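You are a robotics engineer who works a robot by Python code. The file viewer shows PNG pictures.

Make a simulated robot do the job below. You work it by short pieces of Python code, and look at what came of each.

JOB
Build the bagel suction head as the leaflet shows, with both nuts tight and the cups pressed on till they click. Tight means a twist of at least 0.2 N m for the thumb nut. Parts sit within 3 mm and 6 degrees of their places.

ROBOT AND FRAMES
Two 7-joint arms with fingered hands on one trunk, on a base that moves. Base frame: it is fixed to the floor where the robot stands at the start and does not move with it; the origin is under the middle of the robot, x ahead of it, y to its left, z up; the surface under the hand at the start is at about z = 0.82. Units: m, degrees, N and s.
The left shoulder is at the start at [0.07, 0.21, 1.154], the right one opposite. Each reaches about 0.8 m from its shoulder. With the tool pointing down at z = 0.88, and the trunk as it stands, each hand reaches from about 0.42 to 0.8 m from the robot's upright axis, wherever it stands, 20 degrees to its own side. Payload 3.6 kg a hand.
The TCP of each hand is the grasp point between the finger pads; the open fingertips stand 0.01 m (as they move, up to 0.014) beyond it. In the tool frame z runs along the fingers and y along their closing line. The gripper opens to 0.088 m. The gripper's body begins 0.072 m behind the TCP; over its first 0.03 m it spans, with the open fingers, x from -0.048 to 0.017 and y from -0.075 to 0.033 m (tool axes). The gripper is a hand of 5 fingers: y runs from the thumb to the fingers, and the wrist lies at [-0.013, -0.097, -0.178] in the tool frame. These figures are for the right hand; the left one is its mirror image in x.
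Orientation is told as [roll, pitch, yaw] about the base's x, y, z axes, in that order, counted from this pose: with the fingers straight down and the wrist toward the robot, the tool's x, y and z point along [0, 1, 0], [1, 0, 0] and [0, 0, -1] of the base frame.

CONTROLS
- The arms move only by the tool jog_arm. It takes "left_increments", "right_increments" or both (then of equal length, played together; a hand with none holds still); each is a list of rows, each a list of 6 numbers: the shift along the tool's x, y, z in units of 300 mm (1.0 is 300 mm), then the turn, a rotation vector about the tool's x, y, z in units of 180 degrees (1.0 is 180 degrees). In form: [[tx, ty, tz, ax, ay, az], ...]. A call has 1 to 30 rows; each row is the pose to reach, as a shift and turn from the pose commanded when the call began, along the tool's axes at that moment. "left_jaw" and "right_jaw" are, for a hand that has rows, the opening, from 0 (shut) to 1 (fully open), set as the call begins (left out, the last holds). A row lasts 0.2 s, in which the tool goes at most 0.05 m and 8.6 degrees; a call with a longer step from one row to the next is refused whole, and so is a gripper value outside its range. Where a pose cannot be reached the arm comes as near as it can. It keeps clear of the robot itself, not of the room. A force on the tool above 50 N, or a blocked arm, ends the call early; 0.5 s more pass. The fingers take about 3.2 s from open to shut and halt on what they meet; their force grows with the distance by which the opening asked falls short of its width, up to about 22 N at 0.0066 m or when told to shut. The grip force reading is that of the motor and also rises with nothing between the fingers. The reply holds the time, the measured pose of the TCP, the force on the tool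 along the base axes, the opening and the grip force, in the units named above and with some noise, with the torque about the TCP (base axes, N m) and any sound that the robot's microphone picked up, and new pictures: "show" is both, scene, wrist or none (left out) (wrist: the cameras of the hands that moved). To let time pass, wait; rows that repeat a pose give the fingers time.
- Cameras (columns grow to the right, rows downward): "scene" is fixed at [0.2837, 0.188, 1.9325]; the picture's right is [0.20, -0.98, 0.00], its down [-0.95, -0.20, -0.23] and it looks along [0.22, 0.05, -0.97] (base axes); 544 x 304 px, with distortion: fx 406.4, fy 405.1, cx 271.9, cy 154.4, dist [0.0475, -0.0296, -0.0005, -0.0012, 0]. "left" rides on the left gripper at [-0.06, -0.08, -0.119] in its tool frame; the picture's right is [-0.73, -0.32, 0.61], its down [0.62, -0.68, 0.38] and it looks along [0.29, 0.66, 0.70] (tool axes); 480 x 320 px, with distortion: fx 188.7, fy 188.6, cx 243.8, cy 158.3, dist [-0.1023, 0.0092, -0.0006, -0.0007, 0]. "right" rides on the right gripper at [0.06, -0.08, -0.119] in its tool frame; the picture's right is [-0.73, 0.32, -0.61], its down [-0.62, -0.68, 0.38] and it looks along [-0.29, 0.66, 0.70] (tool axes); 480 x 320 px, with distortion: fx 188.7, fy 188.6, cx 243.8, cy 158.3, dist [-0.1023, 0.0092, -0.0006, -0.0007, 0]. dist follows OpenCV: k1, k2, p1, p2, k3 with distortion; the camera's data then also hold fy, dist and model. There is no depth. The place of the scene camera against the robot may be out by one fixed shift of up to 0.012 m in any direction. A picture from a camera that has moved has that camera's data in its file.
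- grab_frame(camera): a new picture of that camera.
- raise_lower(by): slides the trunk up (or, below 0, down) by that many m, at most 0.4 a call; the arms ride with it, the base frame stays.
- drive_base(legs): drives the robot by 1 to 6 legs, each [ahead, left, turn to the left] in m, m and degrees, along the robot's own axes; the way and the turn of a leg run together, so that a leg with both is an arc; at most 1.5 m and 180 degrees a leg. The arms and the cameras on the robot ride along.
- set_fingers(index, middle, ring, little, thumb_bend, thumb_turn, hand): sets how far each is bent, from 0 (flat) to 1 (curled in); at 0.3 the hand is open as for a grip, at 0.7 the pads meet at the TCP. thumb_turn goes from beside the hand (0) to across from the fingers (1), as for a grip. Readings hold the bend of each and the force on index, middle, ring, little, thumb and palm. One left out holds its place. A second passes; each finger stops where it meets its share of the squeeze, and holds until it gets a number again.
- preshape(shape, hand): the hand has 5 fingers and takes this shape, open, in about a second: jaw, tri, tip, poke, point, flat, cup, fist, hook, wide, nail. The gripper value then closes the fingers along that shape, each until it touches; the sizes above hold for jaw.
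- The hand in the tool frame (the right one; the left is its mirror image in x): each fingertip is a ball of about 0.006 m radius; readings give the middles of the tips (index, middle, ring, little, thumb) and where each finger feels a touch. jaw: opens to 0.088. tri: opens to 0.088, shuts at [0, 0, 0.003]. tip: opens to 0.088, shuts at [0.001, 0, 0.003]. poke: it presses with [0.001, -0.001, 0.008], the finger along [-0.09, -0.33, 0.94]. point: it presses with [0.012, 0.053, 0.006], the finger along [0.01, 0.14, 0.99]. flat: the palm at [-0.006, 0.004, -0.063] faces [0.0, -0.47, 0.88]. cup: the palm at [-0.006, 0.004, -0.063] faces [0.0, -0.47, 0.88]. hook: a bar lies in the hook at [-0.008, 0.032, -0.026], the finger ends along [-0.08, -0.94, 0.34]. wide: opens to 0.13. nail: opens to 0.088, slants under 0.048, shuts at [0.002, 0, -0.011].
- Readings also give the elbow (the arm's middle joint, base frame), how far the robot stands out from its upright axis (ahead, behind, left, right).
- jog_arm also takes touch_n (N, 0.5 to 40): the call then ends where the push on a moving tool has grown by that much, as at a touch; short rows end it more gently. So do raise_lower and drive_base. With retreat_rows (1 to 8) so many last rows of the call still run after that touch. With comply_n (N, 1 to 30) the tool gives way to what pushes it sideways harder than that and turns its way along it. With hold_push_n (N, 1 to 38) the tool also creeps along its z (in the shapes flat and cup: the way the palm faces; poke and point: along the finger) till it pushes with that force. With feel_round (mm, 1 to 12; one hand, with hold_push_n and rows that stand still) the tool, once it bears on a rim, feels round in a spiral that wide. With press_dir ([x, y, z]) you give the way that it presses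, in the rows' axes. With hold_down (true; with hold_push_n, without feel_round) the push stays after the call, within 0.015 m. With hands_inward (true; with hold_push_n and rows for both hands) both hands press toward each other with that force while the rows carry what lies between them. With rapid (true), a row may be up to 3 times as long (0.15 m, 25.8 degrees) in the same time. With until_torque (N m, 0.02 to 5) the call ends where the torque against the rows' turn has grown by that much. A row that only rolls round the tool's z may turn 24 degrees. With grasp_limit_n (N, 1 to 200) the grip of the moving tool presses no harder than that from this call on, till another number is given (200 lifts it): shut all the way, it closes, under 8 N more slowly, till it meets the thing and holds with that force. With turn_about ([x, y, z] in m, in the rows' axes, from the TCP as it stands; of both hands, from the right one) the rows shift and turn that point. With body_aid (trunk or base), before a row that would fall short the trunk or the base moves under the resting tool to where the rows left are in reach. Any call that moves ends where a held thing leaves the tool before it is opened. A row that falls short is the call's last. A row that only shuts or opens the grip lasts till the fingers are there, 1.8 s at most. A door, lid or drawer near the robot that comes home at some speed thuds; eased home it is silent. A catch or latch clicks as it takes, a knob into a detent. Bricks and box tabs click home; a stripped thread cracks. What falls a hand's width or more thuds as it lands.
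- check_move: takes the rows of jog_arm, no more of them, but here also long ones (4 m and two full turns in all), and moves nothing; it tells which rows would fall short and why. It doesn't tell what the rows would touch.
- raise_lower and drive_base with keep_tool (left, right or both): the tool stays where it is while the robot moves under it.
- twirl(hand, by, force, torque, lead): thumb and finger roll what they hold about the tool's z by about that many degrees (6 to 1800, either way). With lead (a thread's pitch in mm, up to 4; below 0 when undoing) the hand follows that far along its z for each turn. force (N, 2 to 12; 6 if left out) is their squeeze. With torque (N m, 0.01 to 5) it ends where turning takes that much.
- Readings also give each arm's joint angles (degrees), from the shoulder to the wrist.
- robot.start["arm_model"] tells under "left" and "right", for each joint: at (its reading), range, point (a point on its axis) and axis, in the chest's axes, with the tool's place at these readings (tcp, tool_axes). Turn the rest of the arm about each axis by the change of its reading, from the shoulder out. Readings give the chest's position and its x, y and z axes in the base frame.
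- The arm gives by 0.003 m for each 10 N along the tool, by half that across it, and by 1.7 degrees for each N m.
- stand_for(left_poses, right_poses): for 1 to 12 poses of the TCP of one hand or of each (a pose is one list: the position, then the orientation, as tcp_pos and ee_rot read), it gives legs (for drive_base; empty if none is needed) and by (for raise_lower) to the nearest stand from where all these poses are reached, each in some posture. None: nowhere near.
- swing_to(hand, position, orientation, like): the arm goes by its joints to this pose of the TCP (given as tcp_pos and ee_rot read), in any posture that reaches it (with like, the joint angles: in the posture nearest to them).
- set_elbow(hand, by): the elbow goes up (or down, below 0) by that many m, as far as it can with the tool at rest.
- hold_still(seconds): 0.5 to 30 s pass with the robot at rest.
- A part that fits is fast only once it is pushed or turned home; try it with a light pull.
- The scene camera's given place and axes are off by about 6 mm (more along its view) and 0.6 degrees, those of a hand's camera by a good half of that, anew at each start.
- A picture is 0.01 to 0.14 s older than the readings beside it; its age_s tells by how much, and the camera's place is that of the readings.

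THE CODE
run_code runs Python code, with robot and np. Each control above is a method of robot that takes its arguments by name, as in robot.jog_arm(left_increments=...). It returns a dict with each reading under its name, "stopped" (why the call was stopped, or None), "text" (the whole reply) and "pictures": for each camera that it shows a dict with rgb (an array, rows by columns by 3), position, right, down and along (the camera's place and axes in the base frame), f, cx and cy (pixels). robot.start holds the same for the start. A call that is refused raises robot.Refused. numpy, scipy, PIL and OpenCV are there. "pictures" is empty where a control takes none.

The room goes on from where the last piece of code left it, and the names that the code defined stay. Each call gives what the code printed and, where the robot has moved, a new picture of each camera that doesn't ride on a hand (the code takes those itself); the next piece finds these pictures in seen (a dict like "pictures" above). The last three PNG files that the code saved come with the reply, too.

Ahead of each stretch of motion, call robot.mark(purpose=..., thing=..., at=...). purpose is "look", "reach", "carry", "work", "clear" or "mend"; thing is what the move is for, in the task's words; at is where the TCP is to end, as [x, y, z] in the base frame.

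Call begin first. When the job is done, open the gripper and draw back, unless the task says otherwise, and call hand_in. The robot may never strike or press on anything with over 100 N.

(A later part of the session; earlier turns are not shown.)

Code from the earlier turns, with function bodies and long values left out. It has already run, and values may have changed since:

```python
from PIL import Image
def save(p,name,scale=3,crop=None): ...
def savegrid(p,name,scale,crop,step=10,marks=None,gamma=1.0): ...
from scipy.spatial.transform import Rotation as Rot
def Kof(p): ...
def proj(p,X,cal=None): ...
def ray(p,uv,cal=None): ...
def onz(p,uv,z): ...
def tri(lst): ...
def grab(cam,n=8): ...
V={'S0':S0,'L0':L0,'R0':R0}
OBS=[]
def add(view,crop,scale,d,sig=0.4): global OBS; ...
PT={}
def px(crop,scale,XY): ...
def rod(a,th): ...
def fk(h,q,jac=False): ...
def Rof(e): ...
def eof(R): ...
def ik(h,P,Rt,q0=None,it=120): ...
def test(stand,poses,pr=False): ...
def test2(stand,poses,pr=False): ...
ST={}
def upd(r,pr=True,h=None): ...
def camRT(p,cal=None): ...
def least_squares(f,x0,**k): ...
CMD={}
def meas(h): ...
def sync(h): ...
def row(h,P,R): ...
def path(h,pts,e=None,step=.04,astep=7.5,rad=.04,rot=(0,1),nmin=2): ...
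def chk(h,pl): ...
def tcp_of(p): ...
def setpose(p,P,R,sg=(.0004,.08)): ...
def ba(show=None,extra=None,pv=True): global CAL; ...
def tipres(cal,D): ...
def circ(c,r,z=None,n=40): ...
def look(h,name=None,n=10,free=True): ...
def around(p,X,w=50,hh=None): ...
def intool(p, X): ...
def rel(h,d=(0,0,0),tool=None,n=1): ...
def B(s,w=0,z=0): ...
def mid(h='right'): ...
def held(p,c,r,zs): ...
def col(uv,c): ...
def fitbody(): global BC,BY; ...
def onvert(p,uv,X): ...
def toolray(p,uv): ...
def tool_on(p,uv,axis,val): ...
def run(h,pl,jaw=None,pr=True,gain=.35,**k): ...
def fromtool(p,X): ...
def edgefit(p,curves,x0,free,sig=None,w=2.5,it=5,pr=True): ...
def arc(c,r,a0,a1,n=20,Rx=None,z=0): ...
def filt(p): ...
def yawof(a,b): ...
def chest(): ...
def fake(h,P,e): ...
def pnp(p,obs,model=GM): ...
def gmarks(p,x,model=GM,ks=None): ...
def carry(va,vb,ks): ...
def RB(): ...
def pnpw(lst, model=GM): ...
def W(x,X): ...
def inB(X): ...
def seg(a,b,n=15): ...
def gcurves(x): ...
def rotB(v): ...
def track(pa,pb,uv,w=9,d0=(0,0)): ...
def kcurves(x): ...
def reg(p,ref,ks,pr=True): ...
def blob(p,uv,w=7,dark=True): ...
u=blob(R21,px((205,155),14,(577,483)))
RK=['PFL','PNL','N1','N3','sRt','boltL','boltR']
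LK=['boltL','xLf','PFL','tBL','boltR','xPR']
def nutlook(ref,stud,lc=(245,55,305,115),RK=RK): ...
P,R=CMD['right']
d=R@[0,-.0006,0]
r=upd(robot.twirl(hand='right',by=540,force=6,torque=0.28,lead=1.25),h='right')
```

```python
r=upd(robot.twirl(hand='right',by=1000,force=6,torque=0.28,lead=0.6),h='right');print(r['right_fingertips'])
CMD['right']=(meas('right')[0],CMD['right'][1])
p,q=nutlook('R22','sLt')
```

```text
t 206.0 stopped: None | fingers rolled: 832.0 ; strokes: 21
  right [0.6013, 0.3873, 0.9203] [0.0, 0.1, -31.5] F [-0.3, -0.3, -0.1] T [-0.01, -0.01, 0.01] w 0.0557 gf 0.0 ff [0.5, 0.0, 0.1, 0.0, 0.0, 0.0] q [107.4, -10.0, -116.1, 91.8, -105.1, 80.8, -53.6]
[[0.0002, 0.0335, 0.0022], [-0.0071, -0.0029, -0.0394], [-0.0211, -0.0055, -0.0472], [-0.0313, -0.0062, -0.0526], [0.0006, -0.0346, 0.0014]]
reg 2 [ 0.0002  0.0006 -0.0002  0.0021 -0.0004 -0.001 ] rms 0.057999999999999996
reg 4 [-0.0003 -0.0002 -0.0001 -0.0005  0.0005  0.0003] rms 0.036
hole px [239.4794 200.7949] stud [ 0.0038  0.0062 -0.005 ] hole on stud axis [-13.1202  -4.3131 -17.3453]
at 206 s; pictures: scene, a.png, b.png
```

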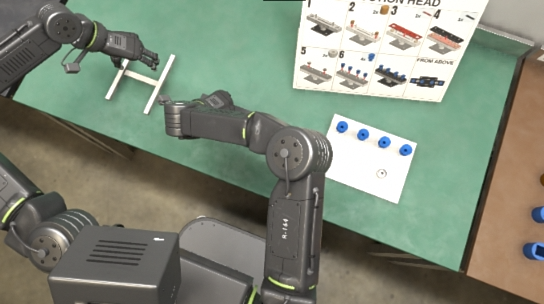

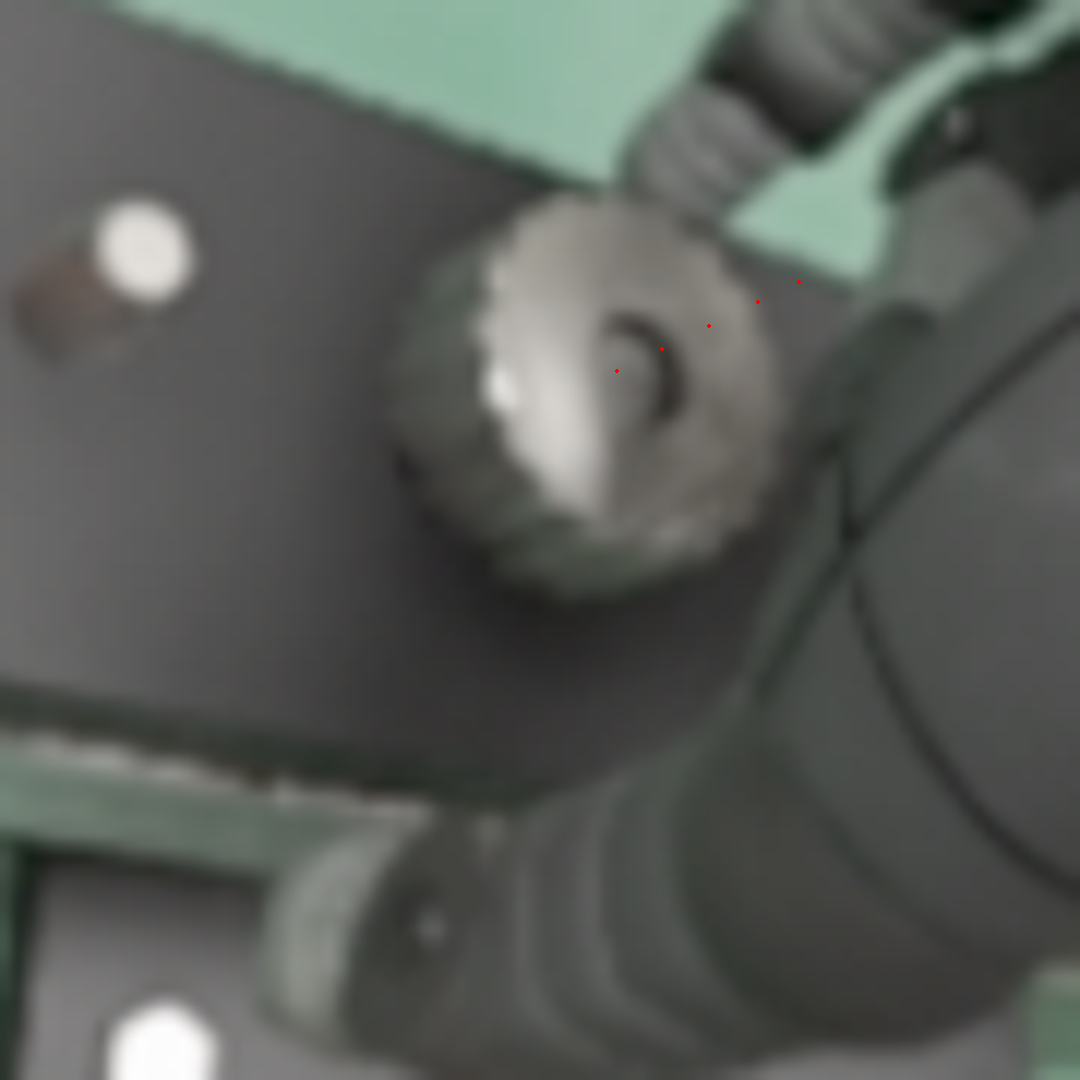

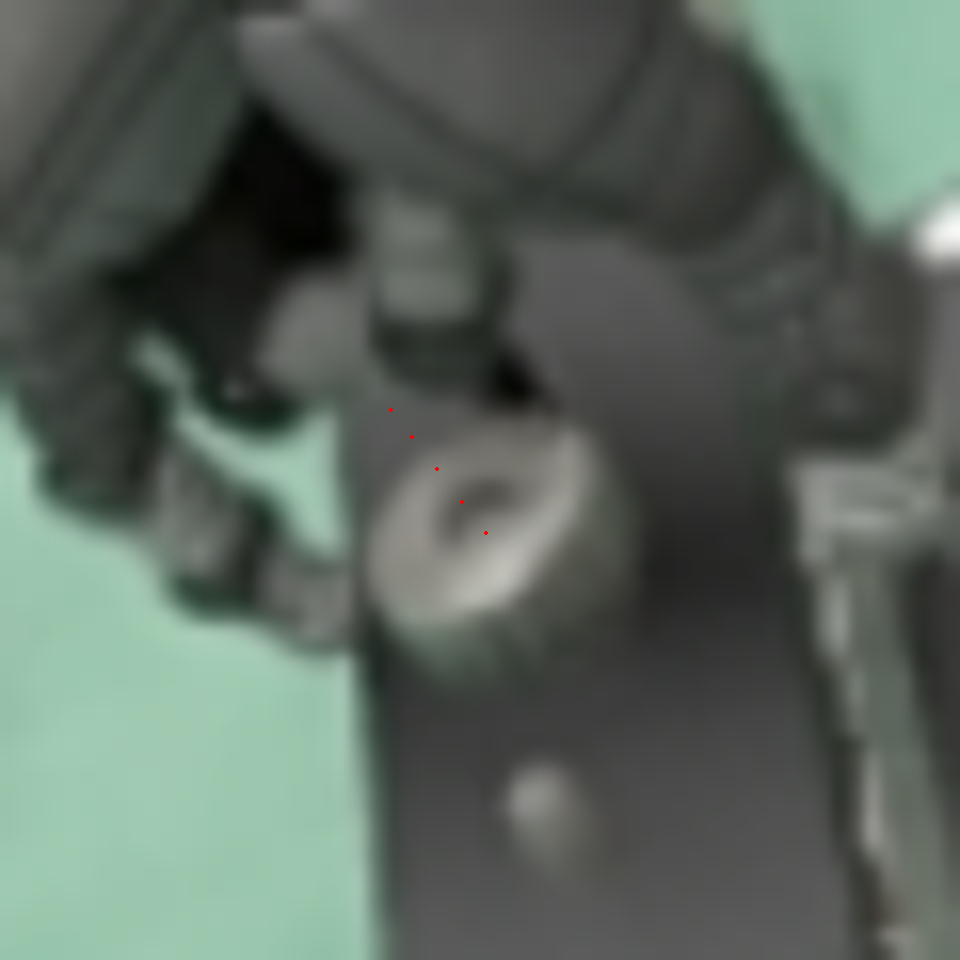

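```python
print(ST['text'])
R23=p;V['R23']=R23;R23['sg']=(.001,.15);R23['name']='R23'
savegrid(R23,'a.png',6,(100,90,330,320),step=0,marks=proj(R23,[PT[k] for k in RK+['sLt','xPL']]),gamma=.7)
```

```text
time: 206.0
left_tcp_pos: [0.6459, 0.5899, 1.0005]
left_ee_rot: [0.2, -0.2, -76.1]
left_force: [0.0, -0.7, 0.0]
left_mean force: [-0.13, -0.1, -0.1]
left_torque: [-0.01, 0.03, 0.0]
left_gripper_width: 0.0686
left_gripper_force: 0.0
left_shape: tri
left_bend: [0.4, 0.39, 0.95, 0.97, 0.39, 0.99]
left_finger forces: [0.1, 0.1, 0.1, 0.1, 0.1, 0.1]
left_fingertips: [[-0.0066, 0.0382, 0.0043], [0.0076, 0.0389, 0.0039], [0.0216, -0.0064, -0.0459], [0.0302, -0.0059, -0.0522], [0.0004, -0.0402, 0.0032]]
left_joint angles: [114.0, 75.2, -113.8, 100.8, 123.0, -61.8, -49.5]
left_elbow: [0.3699, 0.8241, 1.1826]
right_tcp_pos: [0.6013, 0.3873, 0.9203]
right_ee_rot: [0.0, 0.1, -31.5]
right_force: [-0.3, -0.3, -0.1]
right_mean force: [-1.17, -1.74, 2.19]
right_torque: [-0.01, -0.01, 0.01]
right_gripper_width: 0.0557
right_gripper_force: 0.0
right_shape: tip
right_bend: [0.44, 0.93, 0.95, 0.97, 0.44, 1.0]
right_finger forces: [0.5, 0.0, 0.1, 0.0, 0.0, 0.0]
right_fingertips: [[0.0002, 0.0335, 0.0022], [-0.0071, -0.0029, -0.0394], [-0.0211, -0.0055, -0.0472], [-0.0313, -0.0062, -0.0526], [0.0006, -0.0346, 0.0014]]
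right_touch: [[0.0002, 0.0344, 0.008], -, -, -, -]
right_joint angles: [107.4, -10.0, -116.1, 91.8, -105.1, 80.8, -53.6]
right_elbow: [0.4507, 0.1737, 1.2301]
trunk travel left (down, up): [-0.689, 0.251]
robot x, y, heading: [0.1204, 0.3578, -9.6]
stands out: [0.534, 0.267, 0.568, 0.27]
chest position: [0.1238, 0.3603, 1.1526]
chest axes: [[0.986, -0.1665, -0.0027], [0.1665, 0.986, -0.002], [0.003, 0.0015, 1.0]]
fingers rolled: 832.0
strokes: 21
at 206 s; pictures: a.png
```

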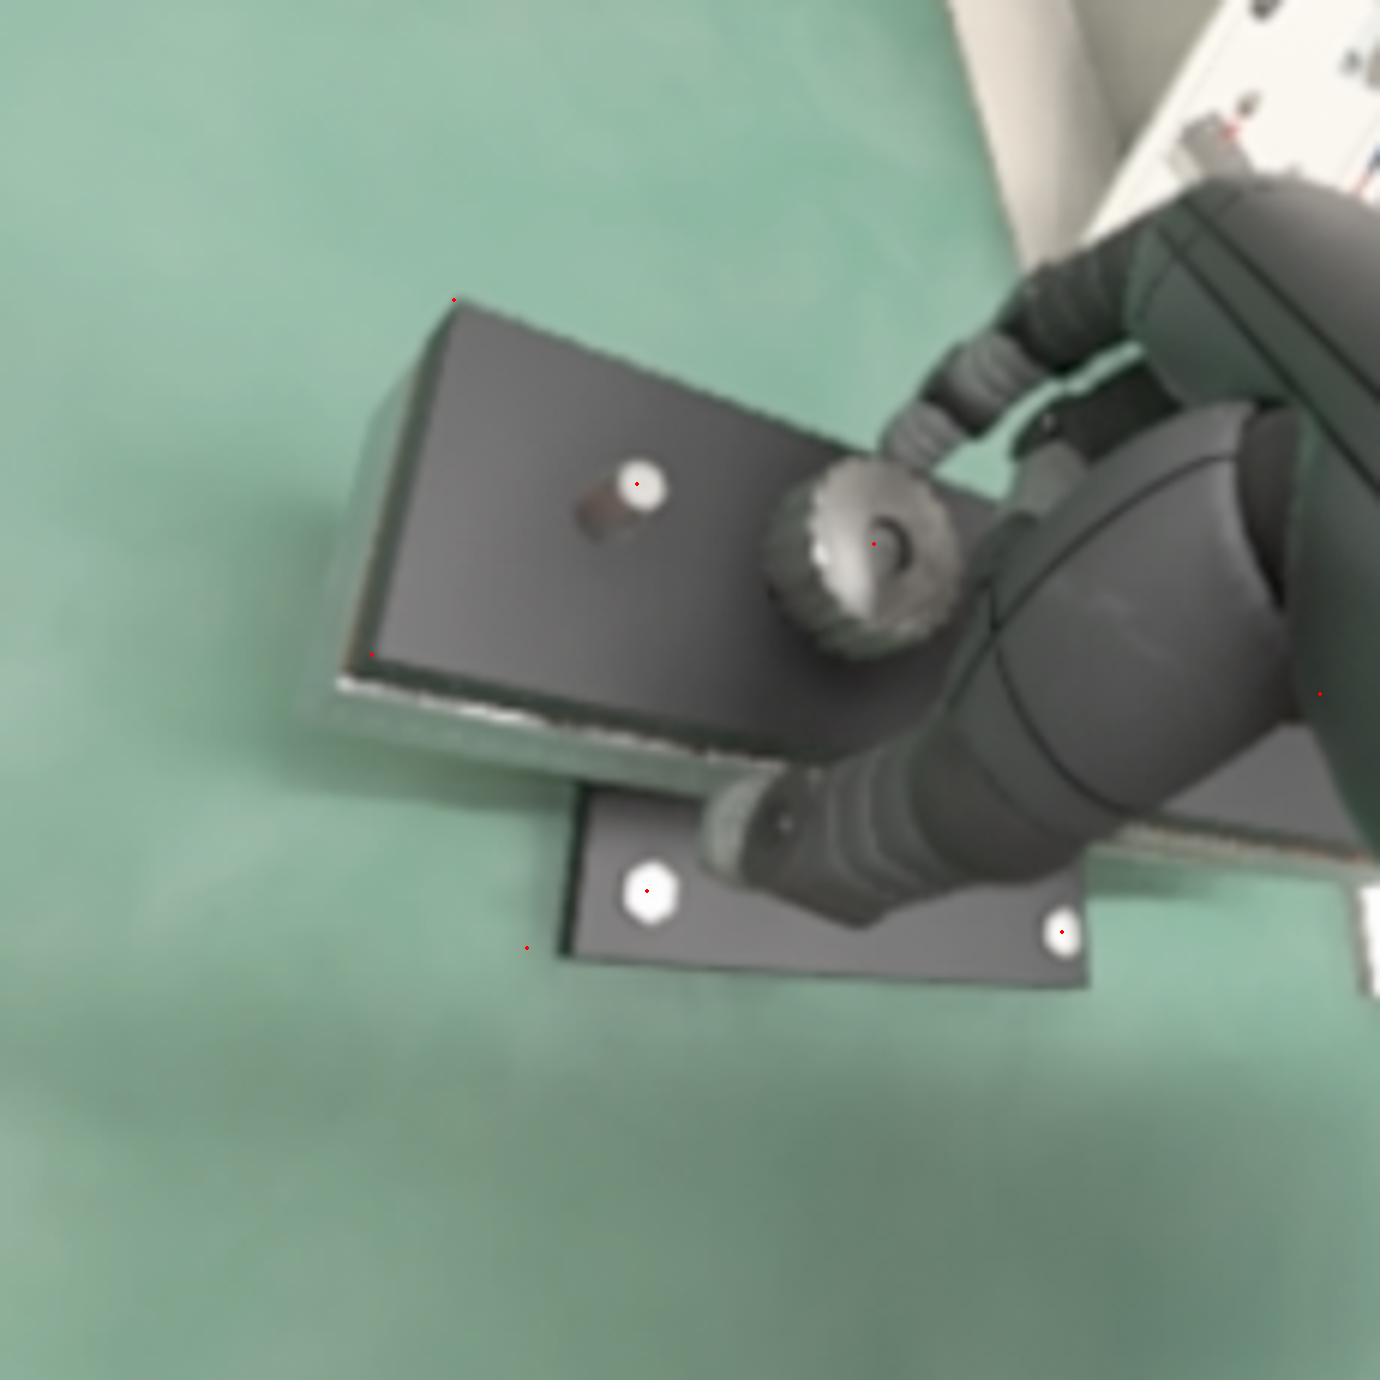

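```python
add('R23',(100,90),6,dict(PFL=(460,297),PNL=(376,655),N1=(643,485),boltL=(651,892),boltR=(1062,933)),0.3)
ba(show=['N1'],pv=False);fitbody()
st=intool(R23,PT['sLt']);print(st)
CMD['right']=(meas('right')[0],Rof([0,0,-31.6]))
P,R=CMD['right'];Rn=Rof([0,0,25]);g=P+R@st-Rn@[.0005,-.0012,0]
print(g)
robot.mark(purpose='work',thing='thumb nut',at=list(g))
r=run('right',path('right',[g+[-.003,0,.001],g],Rn,astep=8.5,rad=.003),jaw=.036/.088,gain=0)
R24=look('right','R24',free=False);R24['sg']=(.001,.15)
savegrid(R24,'a.png',6,(130,90,330,320),step=0,marks=proj(R24,[PT[k] for k in RK+['sLt']]),gamma=.7)
```

```text
N1 [0.6138 0.4223 0.9216] sd [0.6 0.6 1. ] L19[0. 0.] R22[-0.   0.1] R23[-0.  -0.1]
scene [ 1.5 -2.4 18.1] [-0.23  0.26 -0.15] sd [2.9 4.  1.3] [0.21 0.14 0.06]
left [-0.3 -4.  -2.6] [ 0.12 -0.06 -0.76] sd [0.5 0.5 0.7] [0.08 0.09 0.07]
right [-2.3  0.6 -5.1] [-0.25  0.01  0.25] sd [0.5 0.4 0.7] [0.09 0.09 0.07]
body [0.596  0.3139 0.8935] -9.498599751173263 scale 1.000697751309914 {'bFL': np.complex128(25+135j), 'bFR': np.complex128(25-134.9j), 'bNL': np.complex128(-25.2+134.9j), 'bNR': np.complex128(-24.9-135.1j), 'slotL': np.complex128(0.1+60j), 'slotR': np.complex128(-0-59.9j), 'sLb': np.complex128(0.2+75.1j), 'sRb': np.complex128(0.3-75.1j), 'pR': np.complex128(-0.5-110j)}
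[ 0.0041  0.0061 -0.0054]
[0.6099 0.3876 0.9257]
t 208.3 stopped: None | right joints allow a turn about the tool's z of: [80.0, -30.0]
  right [0.6096, 0.3889, 0.9274] [0.0, -0.4, 25.1] F [-0.6, -0.1, 0.5] T [0.0, 0.01, 0.02] w 0.0335 gf 0.1 ff [0.0, 0.1, 0.1, 0.0, 0.1, 0.0] q [102.3, 8.7, -111.7, 102.6, -121.2, 52.1, -104.2]
   err mm [-0.3  1.3  1.7] deg [ 0.17 -0.36  0.1 ]
at 208 s; pictures: scene, a.png
```

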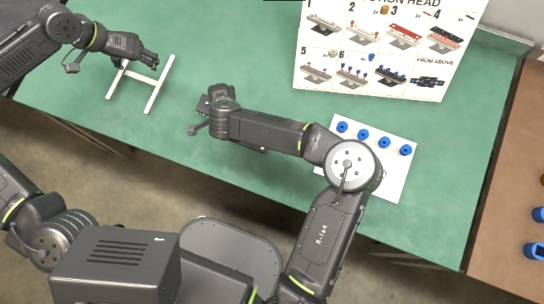

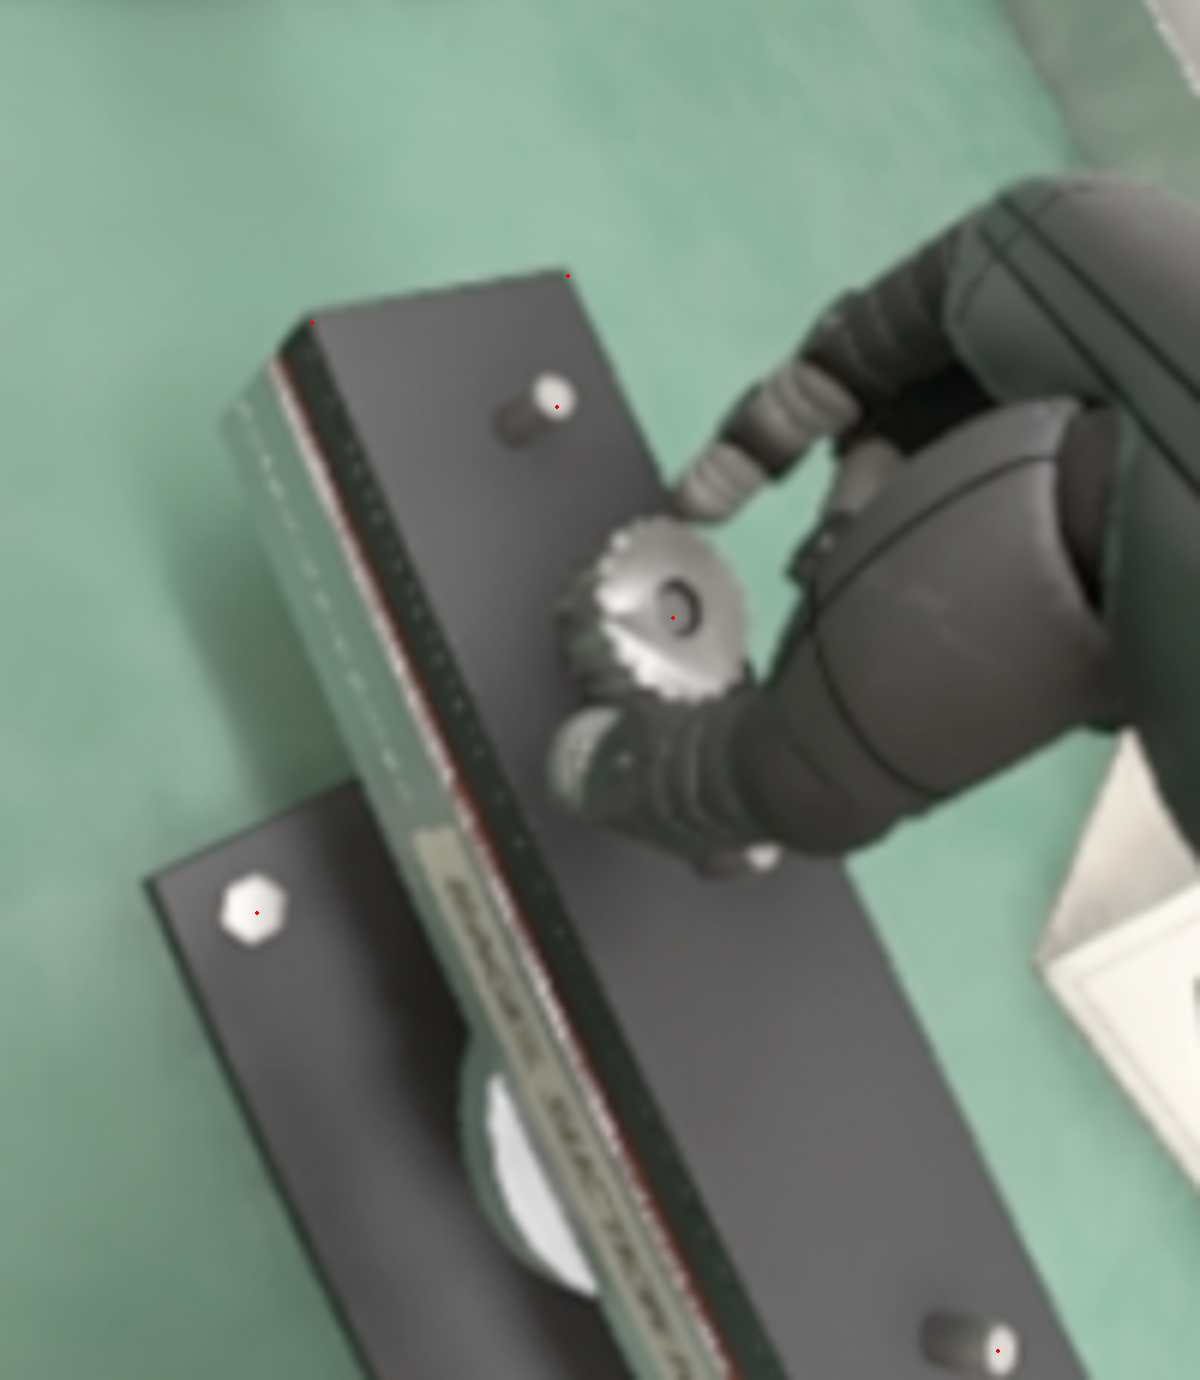

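```python
add('R24',(130,90),6,dict(PFL=(565,266),PNL=(310,313),N1=(554,396),boltL=(253,908),N3=(1001,1349)),0.3)
ba(show=['N1'],pv=False);fitbody()
st=intool(R24,PT['sLt']);print(st)
pl=rel('right',tool=st-[.0004,-.0015,-.0003])
r=run('right',pl*5,jaw=0,grasp_limit_n=200,gain=0);print(r['right_fingertips'])
```

```text
N1 [0.6137 0.4226 0.9219] sd [0.5 0.5 0.8] L19[0.1 0. ] R22[-0.1  0. ] R23[-0.  -0.1] R24[0.1 0.1]
scene [ 1.5 -2.4 17.9] [-0.23  0.26 -0.15] sd [2.9 4.  1.3] [0.21 0.14 0.06]
left [-0.3 -4.  -2.7] [ 0.11 -0.06 -0.75] sd [0.5 0.5 0.7] [0.08 0.09 0.07]
right [-2.3  0.7 -5.2] [-0.25  0.    0.26] sd [0.5 0.4 0.7] [0.09 0.08 0.06]
body [0.596  0.3139 0.8936] -9.49690488902213 scale 1.000947491950716 {'bFL': np.complex128(25+135j), 'bFR': np.complex128(25-134.9j), 'bNL': np.complex128(-25.2+134.9j), 'bNR': np.complex128(-24.9-135.1j), 'slotL': np.complex128(0.1+60j), 'slotR': np.complex128(-0-59.9j), 'sLb': np.complex128(0.2+75.1j), 'sRb': np.complex128(0.3-75.1j), 'pR': np.complex128(-0.5-110j)}
[ 0.0008 -0.0011  0.0009]
t 209.9 stopped: None | right joints allow a turn about the tool's z of: [80.0, -30.0]
  right [0.6097, 0.3893, 0.9237] [0.1, -0.4, 25.1] F [-2.1, 0.6, -0.5] T [-0.03, 0.02, 0.01] w 0.0156 gf 21.9 ff [22.2, 0.0, 0.0, 0.0, 22.4, 0.1] q [102.1, 8.6, -111.8, 102.5, -121.4, 52.0, -104.1]
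   err mm [-0.1  1.  -0.6] deg [ 0.26 -0.32  0.1 ]
   touch [[0.0001, 0.0109, 0.0043], None, None, None, [-0.0012, -0.0159, 0.0019]]
   meanF [0.28, -0.18, 0.0]
[[0.0014, 0.0134, 0.004], [-0.0074, -0.0035, -0.046], [-0.022, -0.0065, -0.0507], [-0.0302, -0.0051, -0.0564], [-0.0013, -0.0187, 0.0022]]
at 210 s; pictures: scene
```

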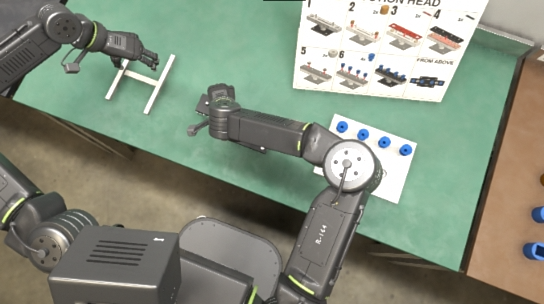

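```python
def turn(h,degs,c=(.0003,-.0018,0)):
    P,R=CMD[h];c=np.array(c);out=[]
    for a in degs:
        Rn=R@Rot.from_rotvec([0,0,np.radians(a)]).as_matrix();out.append((P+R@c-Rn@c,Rn))
    return out
pa=look('right',free=False)
r=run('right',turn('right',np.arange(2.5,20.1,2.5)),until_torque=0.26,gain=0);print(r['right_fingertips'])
pb=look('right',free=False)
savegrid(pa,'a.png',10,(205,155,285,235),step=0,gamma=.7);savegrid(pb,'b.png',10,(205,155,285,235),step=0,gamma=.7)
```

```text
t 212.0 stopped: None | right joints allow a turn about the tool's z of: [60.0, -50.0]
  right [0.6101, 0.3866, 0.9243] [0.0, 0.0, 5.4] F [-0.5, -4.2, 0.0] T [0.0, 0.0, 0.15] w 0.0147 gf 21.9 ff [21.0, 0.0, 0.0, 0.0, 23.9, 0.0] q [101.7, 3.8, -110.6, 101.1, -121.9, 66.3, -85.4]
   err mm [ 0.  -0.3 -0.2] deg [0.  0.  0.4]
   touch [[0.0005, 0.0097, 0.003], None, None, None, [-0.0035, -0.0159, 0.0016]]
[[0.0013, 0.0121, 0.0029], [-0.0066, -0.0023, -0.0487], [-0.0215, -0.0043, -0.0556], [-0.0311, -0.0047, -0.0608], [-0.0036, -0.0187, 0.0013]]
at 212 s; pictures: scene, a.png, b.png
```

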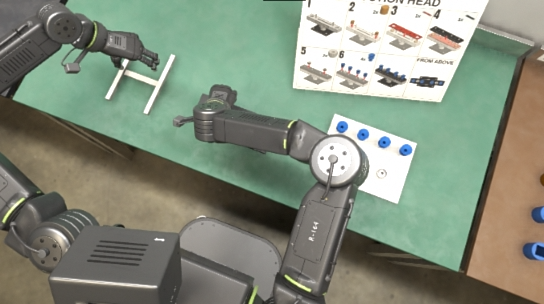

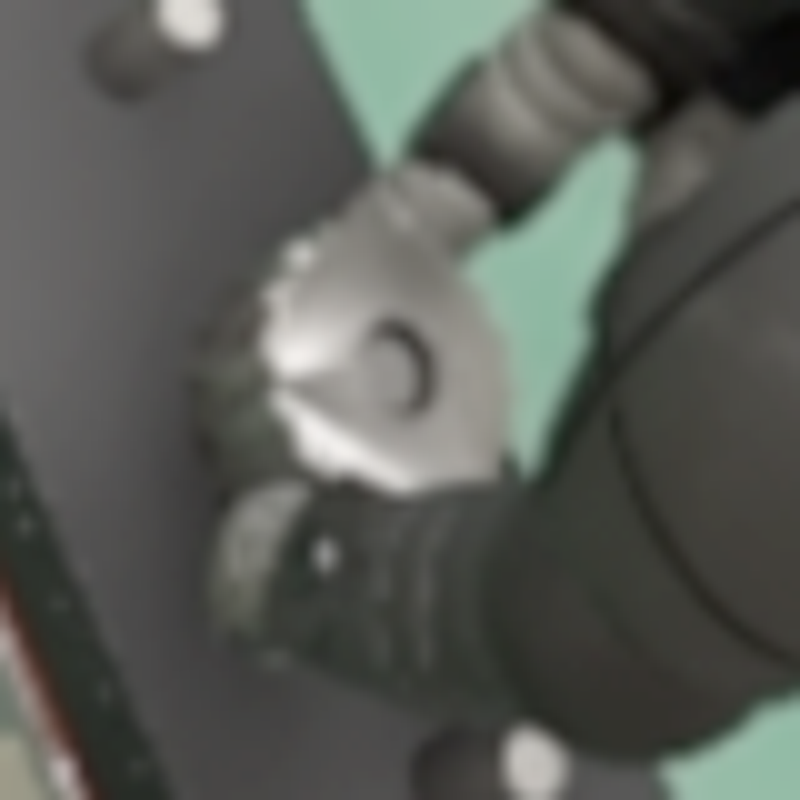

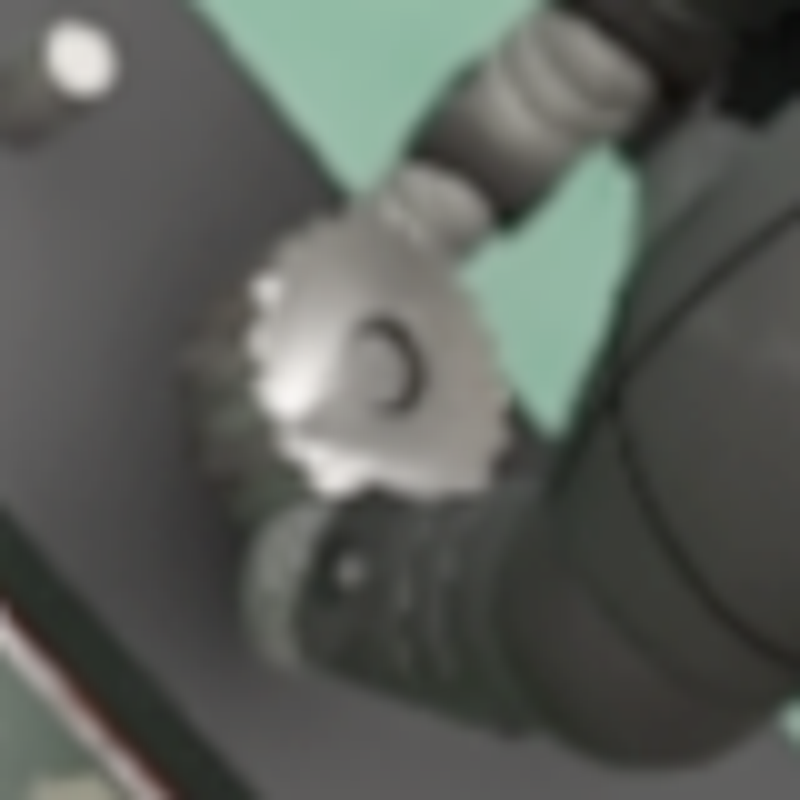

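```python
from scipy.ndimage import map_coordinates
reg(pa,'R24',['PFL','PNL','N1','boltL','N3']);reg(pb,'R22',RK)
def polar(p,c,z,r0=.008,r1=.016):
    a=np.radians(np.arange(0,360,.25));rr=np.linspace(r1,r0,120)
    X=np.stack([c[0]+rr[:,None]*np.cos(a),c[1]+rr[:,None]*np.sin(a),np.full((len(rr),len(a)),z)],-1).reshape(-1,3)
    U=proj(p,X);return map_coordinates(p['rgbf'].mean(2),[U[:,1],U[:,0]],order=3).reshape(len(rr),len(a))
def side(p,c,z0,z1,r=.013):
    a=np.radians(np.arange(0,360,.25));zz=np.linspace(z1,z0,100)
    X=np.stack([c[0]+r*np.cos(a)+0*zz[:,None],c[1]+r*np.sin(a)+0*zz[:,None],zz[:,None]+0*a],-1).reshape(-1,3)
    U=proj(p,X);return map_coordinates(p['rgbf'].mean(2),[U[:,1],U[:,0]],order=3).reshape(len(zz),len(a))
def knurl(ps,c,name):
    rows_=[]
    for p in ps: rows_+=[polar(p,c,c[2]+.002),side(p,c,c[2]-.011,c[2]+.002),np.zeros((6,1440))]
    im=np.clip(np.vstack(rows_),0,255);im=(255*(im/255)**.6).astype(np.uint8);im=np.stack([im]*3,-1);im[::4,::120]=(255,0,0);Image.fromarray(im).save(name)
knurl([R23,R24,pa,pb],PT['sLt'],'a.png')
```

```text
reg 4 [ 0.0002 -0.0003  0.0007 -0.0009 -0.0001  0.0021] rms 0.07600000000000001
reg 6 [ 0.0011  0.0004 -0.0002 -0.0015  0.0036  0.0017] rms 0.196
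at 212 s; pictures: a.png
```

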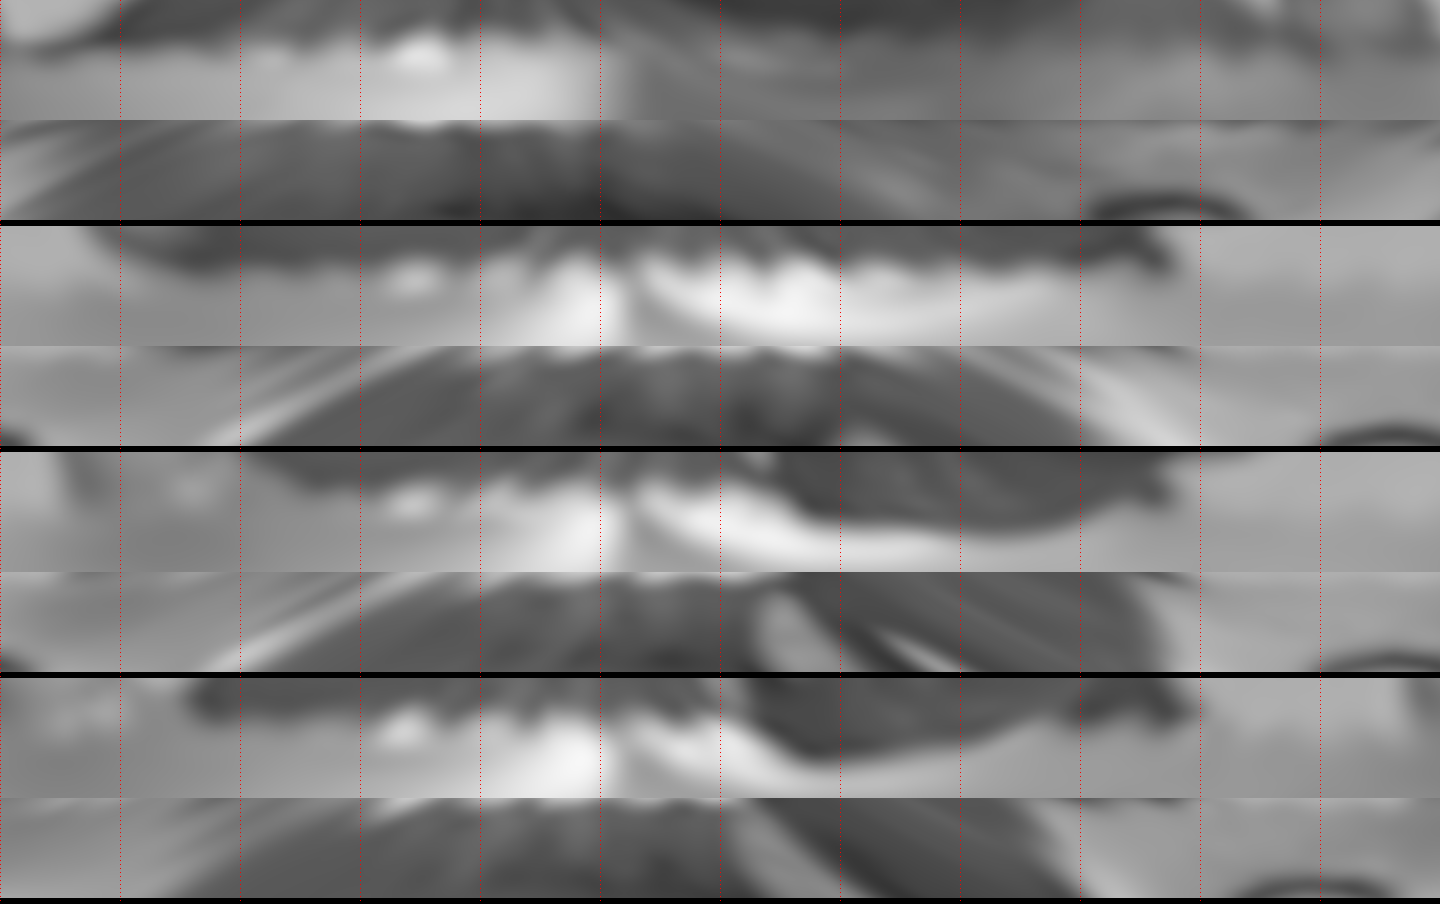

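```python
for i in range(3):
    pl=turn('right',[2.5,5])
    if i==0: pl=[(P+R@[-.0007,0,0],R) for P,R in pl]
    r=run('right',pl,gain=0);print(r['right_fingertips'][0],r['right_fingertips'][4])
    if r['right_torque'][2]>.25 or np.linalg.norm(r['right_force'])>9: break
pc=look('right',free=False);reg(pc,'R22',RK)
savegrid(pc,'b.png',10,(205,155,285,235),step=0,gamma=.7);knurl([pa,pb,pc],PT['sLt'],'a.png')
```

```text
t 212.8 stopped: None | right joints allow a turn about the tool's z of: [50.0, -60.0]
  right [0.6103, 0.3852, 0.9244] [-0.1, 0.0, 0.5] F [1.1, -4.2, 0.5] T [0.01, -0.03, 0.22] w 0.0152 gf 22.0 ff [22.1, 0.1, 0.0, 0.0, 24.6, 0.0] q [101.7, 2.6, -110.4, 100.6, -121.3, 69.7, -81.2]
   err mm [ 0.  -0.9 -0.2] deg [-0.1 -0.   0.5]
   touch [[0.0005, 0.0098, 0.003], None, None, None, [-0.0017, -0.0149, 0.0021]]
[0.0006, 0.0131, 0.0035] [-0.0039, -0.0174, 0.0021]
t 213.6 stopped: None | right joints allow a turn about the tool's z of: [50.0, -60.0]
  right [0.6101, 0.3842, 0.9248] [0.3, 0.3, -4.3] F [-1.4, -5.8, -0.6] T [-0.05, 0.01, 0.29] w 0.0153 gf 22.0 ff [21.7, 0.1, 0.0, 0.1, 25.9, 0.0] q [102.5, 1.1, -110.9, 99.6, -119.5, 71.8, -76.8]
   err mm [ 0.2 -1.5  0.5] deg [0.32 0.27 0.7 ]
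   touch [[0.0011, 0.0103, 0.0033], None, None, None, [-0.001, -0.0164, 0.0018]]
[0.0006, 0.0131, 0.0035] [-0.0026, -0.0184, 0.0013]
reg 5 [-0.0003  0.0016 -0.0002 -0.0018  0.0012  0.0079] rms 0.40800000000000003
at 214 s; pictures: scene, b.png, a.png
```

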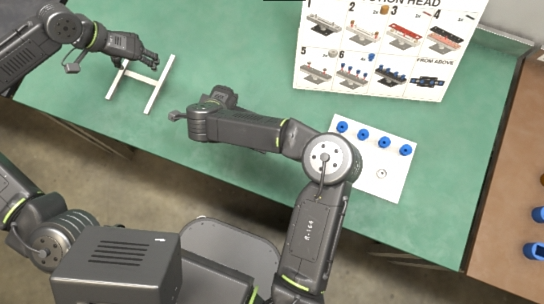

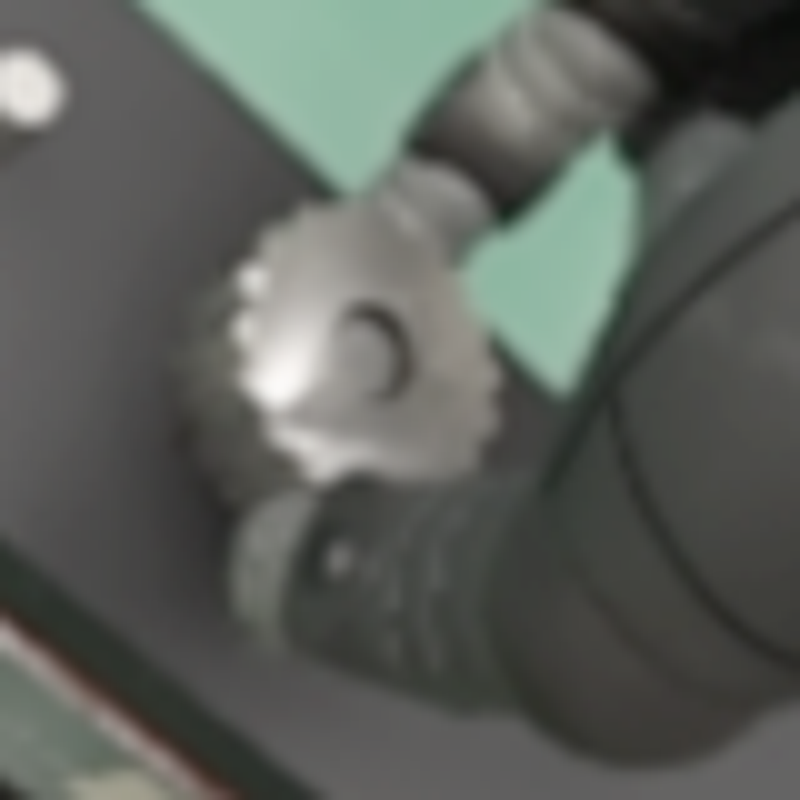

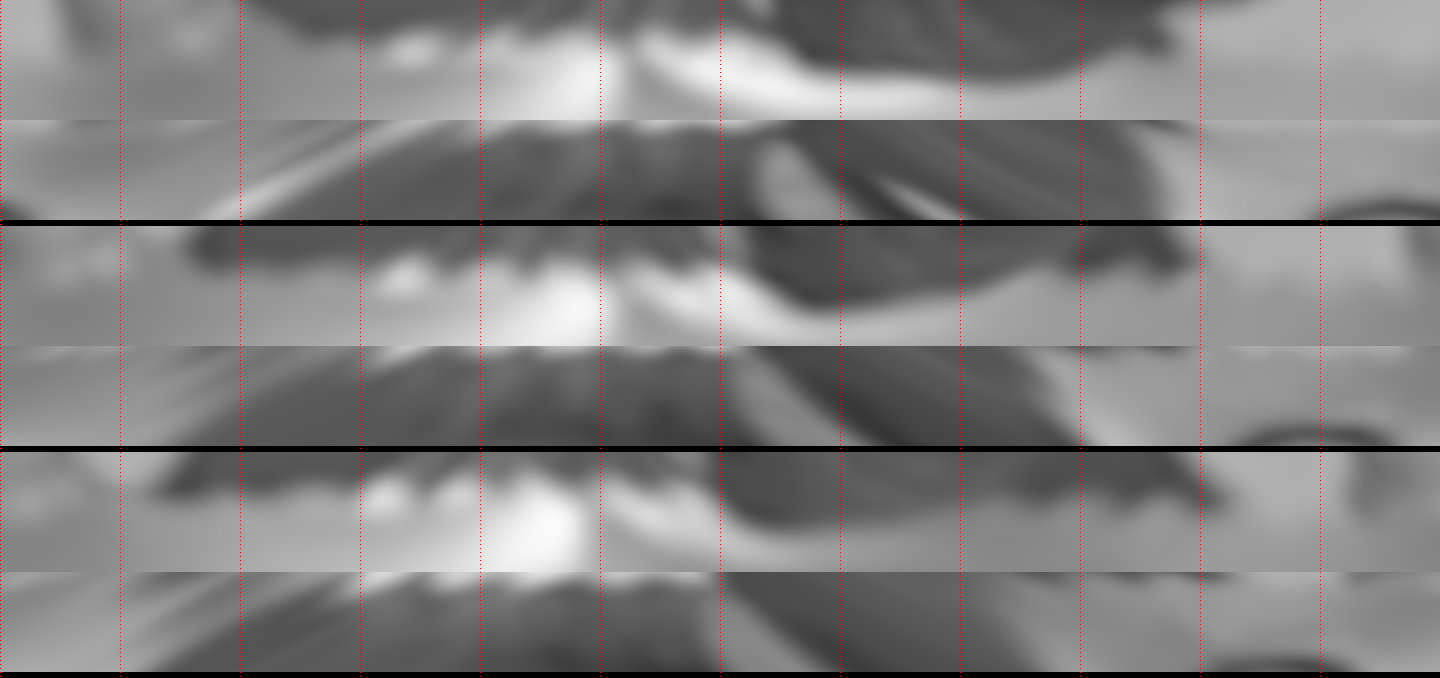

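```python
import inspect
print(CMD['right'][0], meas('right')[0])
print({k:np.round(v,4) for k,v in PT.items()})
```

```text
[0.6101 0.3865 0.9245] [0.6101 0.3842 0.9248]
{'bFL': array([0.643 , 0.443 , 0.8935]), 'bFR': array([0.5984, 0.1766, 0.8937]), 'bNL': array([0.5934, 0.4512, 0.8935]), 'bNR': array([0.5491, 0.1846, 0.8934]), 'boltR': array([0.5499, 0.2638, 0.8308]), 'c1': array([0.6455, 0.063 , 0.8535]), 'c2': array([0.6353, 0.0038, 0.8536]), 'c3': array([ 0.6253, -0.0555,  0.8536]), 'c4': array([ 0.6154, -0.1149,  0.8536]), 'f1': array([ 0.5845, -0.0076,  0.847 ]), 'f2': array([0.5474, 0.0041, 0.847 ]), 'n1': array([0.568 , 0.0496, 0.8435]), 'n2': array([ 0.543 , -0.0653,  0.8435]), 'pR': array([0.5773, 0.2054, 0.8936]), 'sRb': array([0.5838, 0.2397, 0.8937]), 'slotR': array([0.586 , 0.2548, 0.8936]), 'tBL': array([0.5116, 0.1153, 0.8246]), 'tBR': array([ 0.4719, -0.1223,  0.8248]), 'tTL': array([0.6905, 0.0862, 0.8248]), 'tTR': array([ 0.6505, -0.1521,  0.8247]), 'boltL': array([0.5685, 0.3763, 0.8309]), 'gFL': array([0.6751, 0.7834, 0.8369]), 'gFR': array([0.6297, 0.5159, 0.837 ]), 'gH1': array([0.6452, 0.7624, 0.8369]), 'gH2': array([0.6397, 0.7279, 0.8369]), 'gH3': array([0.6339, 0.6932, 0.8369]), 'gH4': array([0.6207, 0.6141, 0.8369]), 'gH5': array([0.6149, 0.5795, 0.8369]), 'gH6': array([0.6089, 0.545 , 0.837 ]), 'gNL': array([0.6242, 0.7912, 0.8369]), 'gNR': array([0.5801, 0.524 , 0.8369]), 'kFR': array([0.7378, 0.4989, 0.8473]), 'kH2': array([0.7231, 0.5616, 0.8472]), 'kN2': array([0.7425, 0.6751, 0.8587]), 'kN3': array([0.7291, 0.5961, 0.8587]), 'kN4': array([0.7176, 0.527 , 0.8587]), 'sLb': array([0.6085, 0.388 , 0.8937]), 'sLt': array([0.6085, 0.388 , 0.9252]), 'slotL': array([0.6059, 0.3731, 0.8936]), 'f2b': array([0.5315, 0.0507, 0.8478]), 'fh': array([0.6146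, 0.4233, 0.9224]), 'kH1': array([0.7472, 0.7089, 0.8473]), 'kNR': array([0.6885, 0.5067, 0.8472]), 'sRt': array([0.5838, 0.2397, 0.9252]), 'rl1': array([0.579 , 0.6086, 0.8334]), 'rl2': array([0.5772, 0.5968, 0.8335]), 'rl3': array([0.5984, 0.7236, 0.8335]), 'rl4': array([0.5965, 0.7118, 0.8334]), 'xD1': array([0.7631, 0.1476, 0.8885]), 'xD2': array([0.7701, 0.1888, 0.8994]), 'xLb': array([1.0272, 0.231 , 0.7676]), 'xLf': array([0.7416, 0.2172, 0.8235]), 'xPL': array([0.5603, 0.3961, 0.8157]), 'xPR': array([0.5348, 0.2535, 0.8268]), 'N1': array([0.6137, 0.4226, 0.9219]), 'N3': array([0.5898, 0.2751, 0.9218]), 'PFL': array([0.6416, 0.4429, 0.9099]), 'PNL': array([0.5933, 0.4506, 0.9097]), 'nh': array([0.6076, 0.3868, 0.9505])}
at 214 s; pictures: none, as the robot has not moved
```

```python
print(RK,LK,u)
print([o[1] for o in OBS if o[0]=='R19'],[o[1] for o in OBS if o[0]=='R22'])
print(list(V.keys()))
ps=grab('scene')
savegrid(ps,'a.png',6,(170,80,430,200),step=0,marks=proj(ps,np.array([PT[k] for k in ['n2','c1','c2','c3','c4','sRt','N3']])))
```

```text
['PFL', 'PNL', 'N1', 'N3', 'sRt', 'boltL', 'boltR'] ['boltL', 'xLf', 'PFL', 'tBL', 'boltR', 'xPR'] [245.7371 189.3571]
['tTL', 'tBL', 'n1', 'n2'] ['PFL', 'PNL', 'N1', 'N3', 'sRt', 'boltL', 'boltR', 'nh']
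['S0', 'L0', 'R0', 'S1', 'L1', 'R1', 'R2', 'R3', 'R4', 'R5', 'L2', 'R6', 'L3', 'R7', 'R8', 'R9', 'L4', 'R10', 'L5', 'L6', 'L7', 'L8', 'L9', 'R11', 'L10', 'R12', 'L11', 'R13', 'L13', 'L15', 'R16', 'L18', 'R18', 'L19', 'R19', 'R22', 'L20', 'R23', 'R24']
at 214 s; pictures: a.png
```

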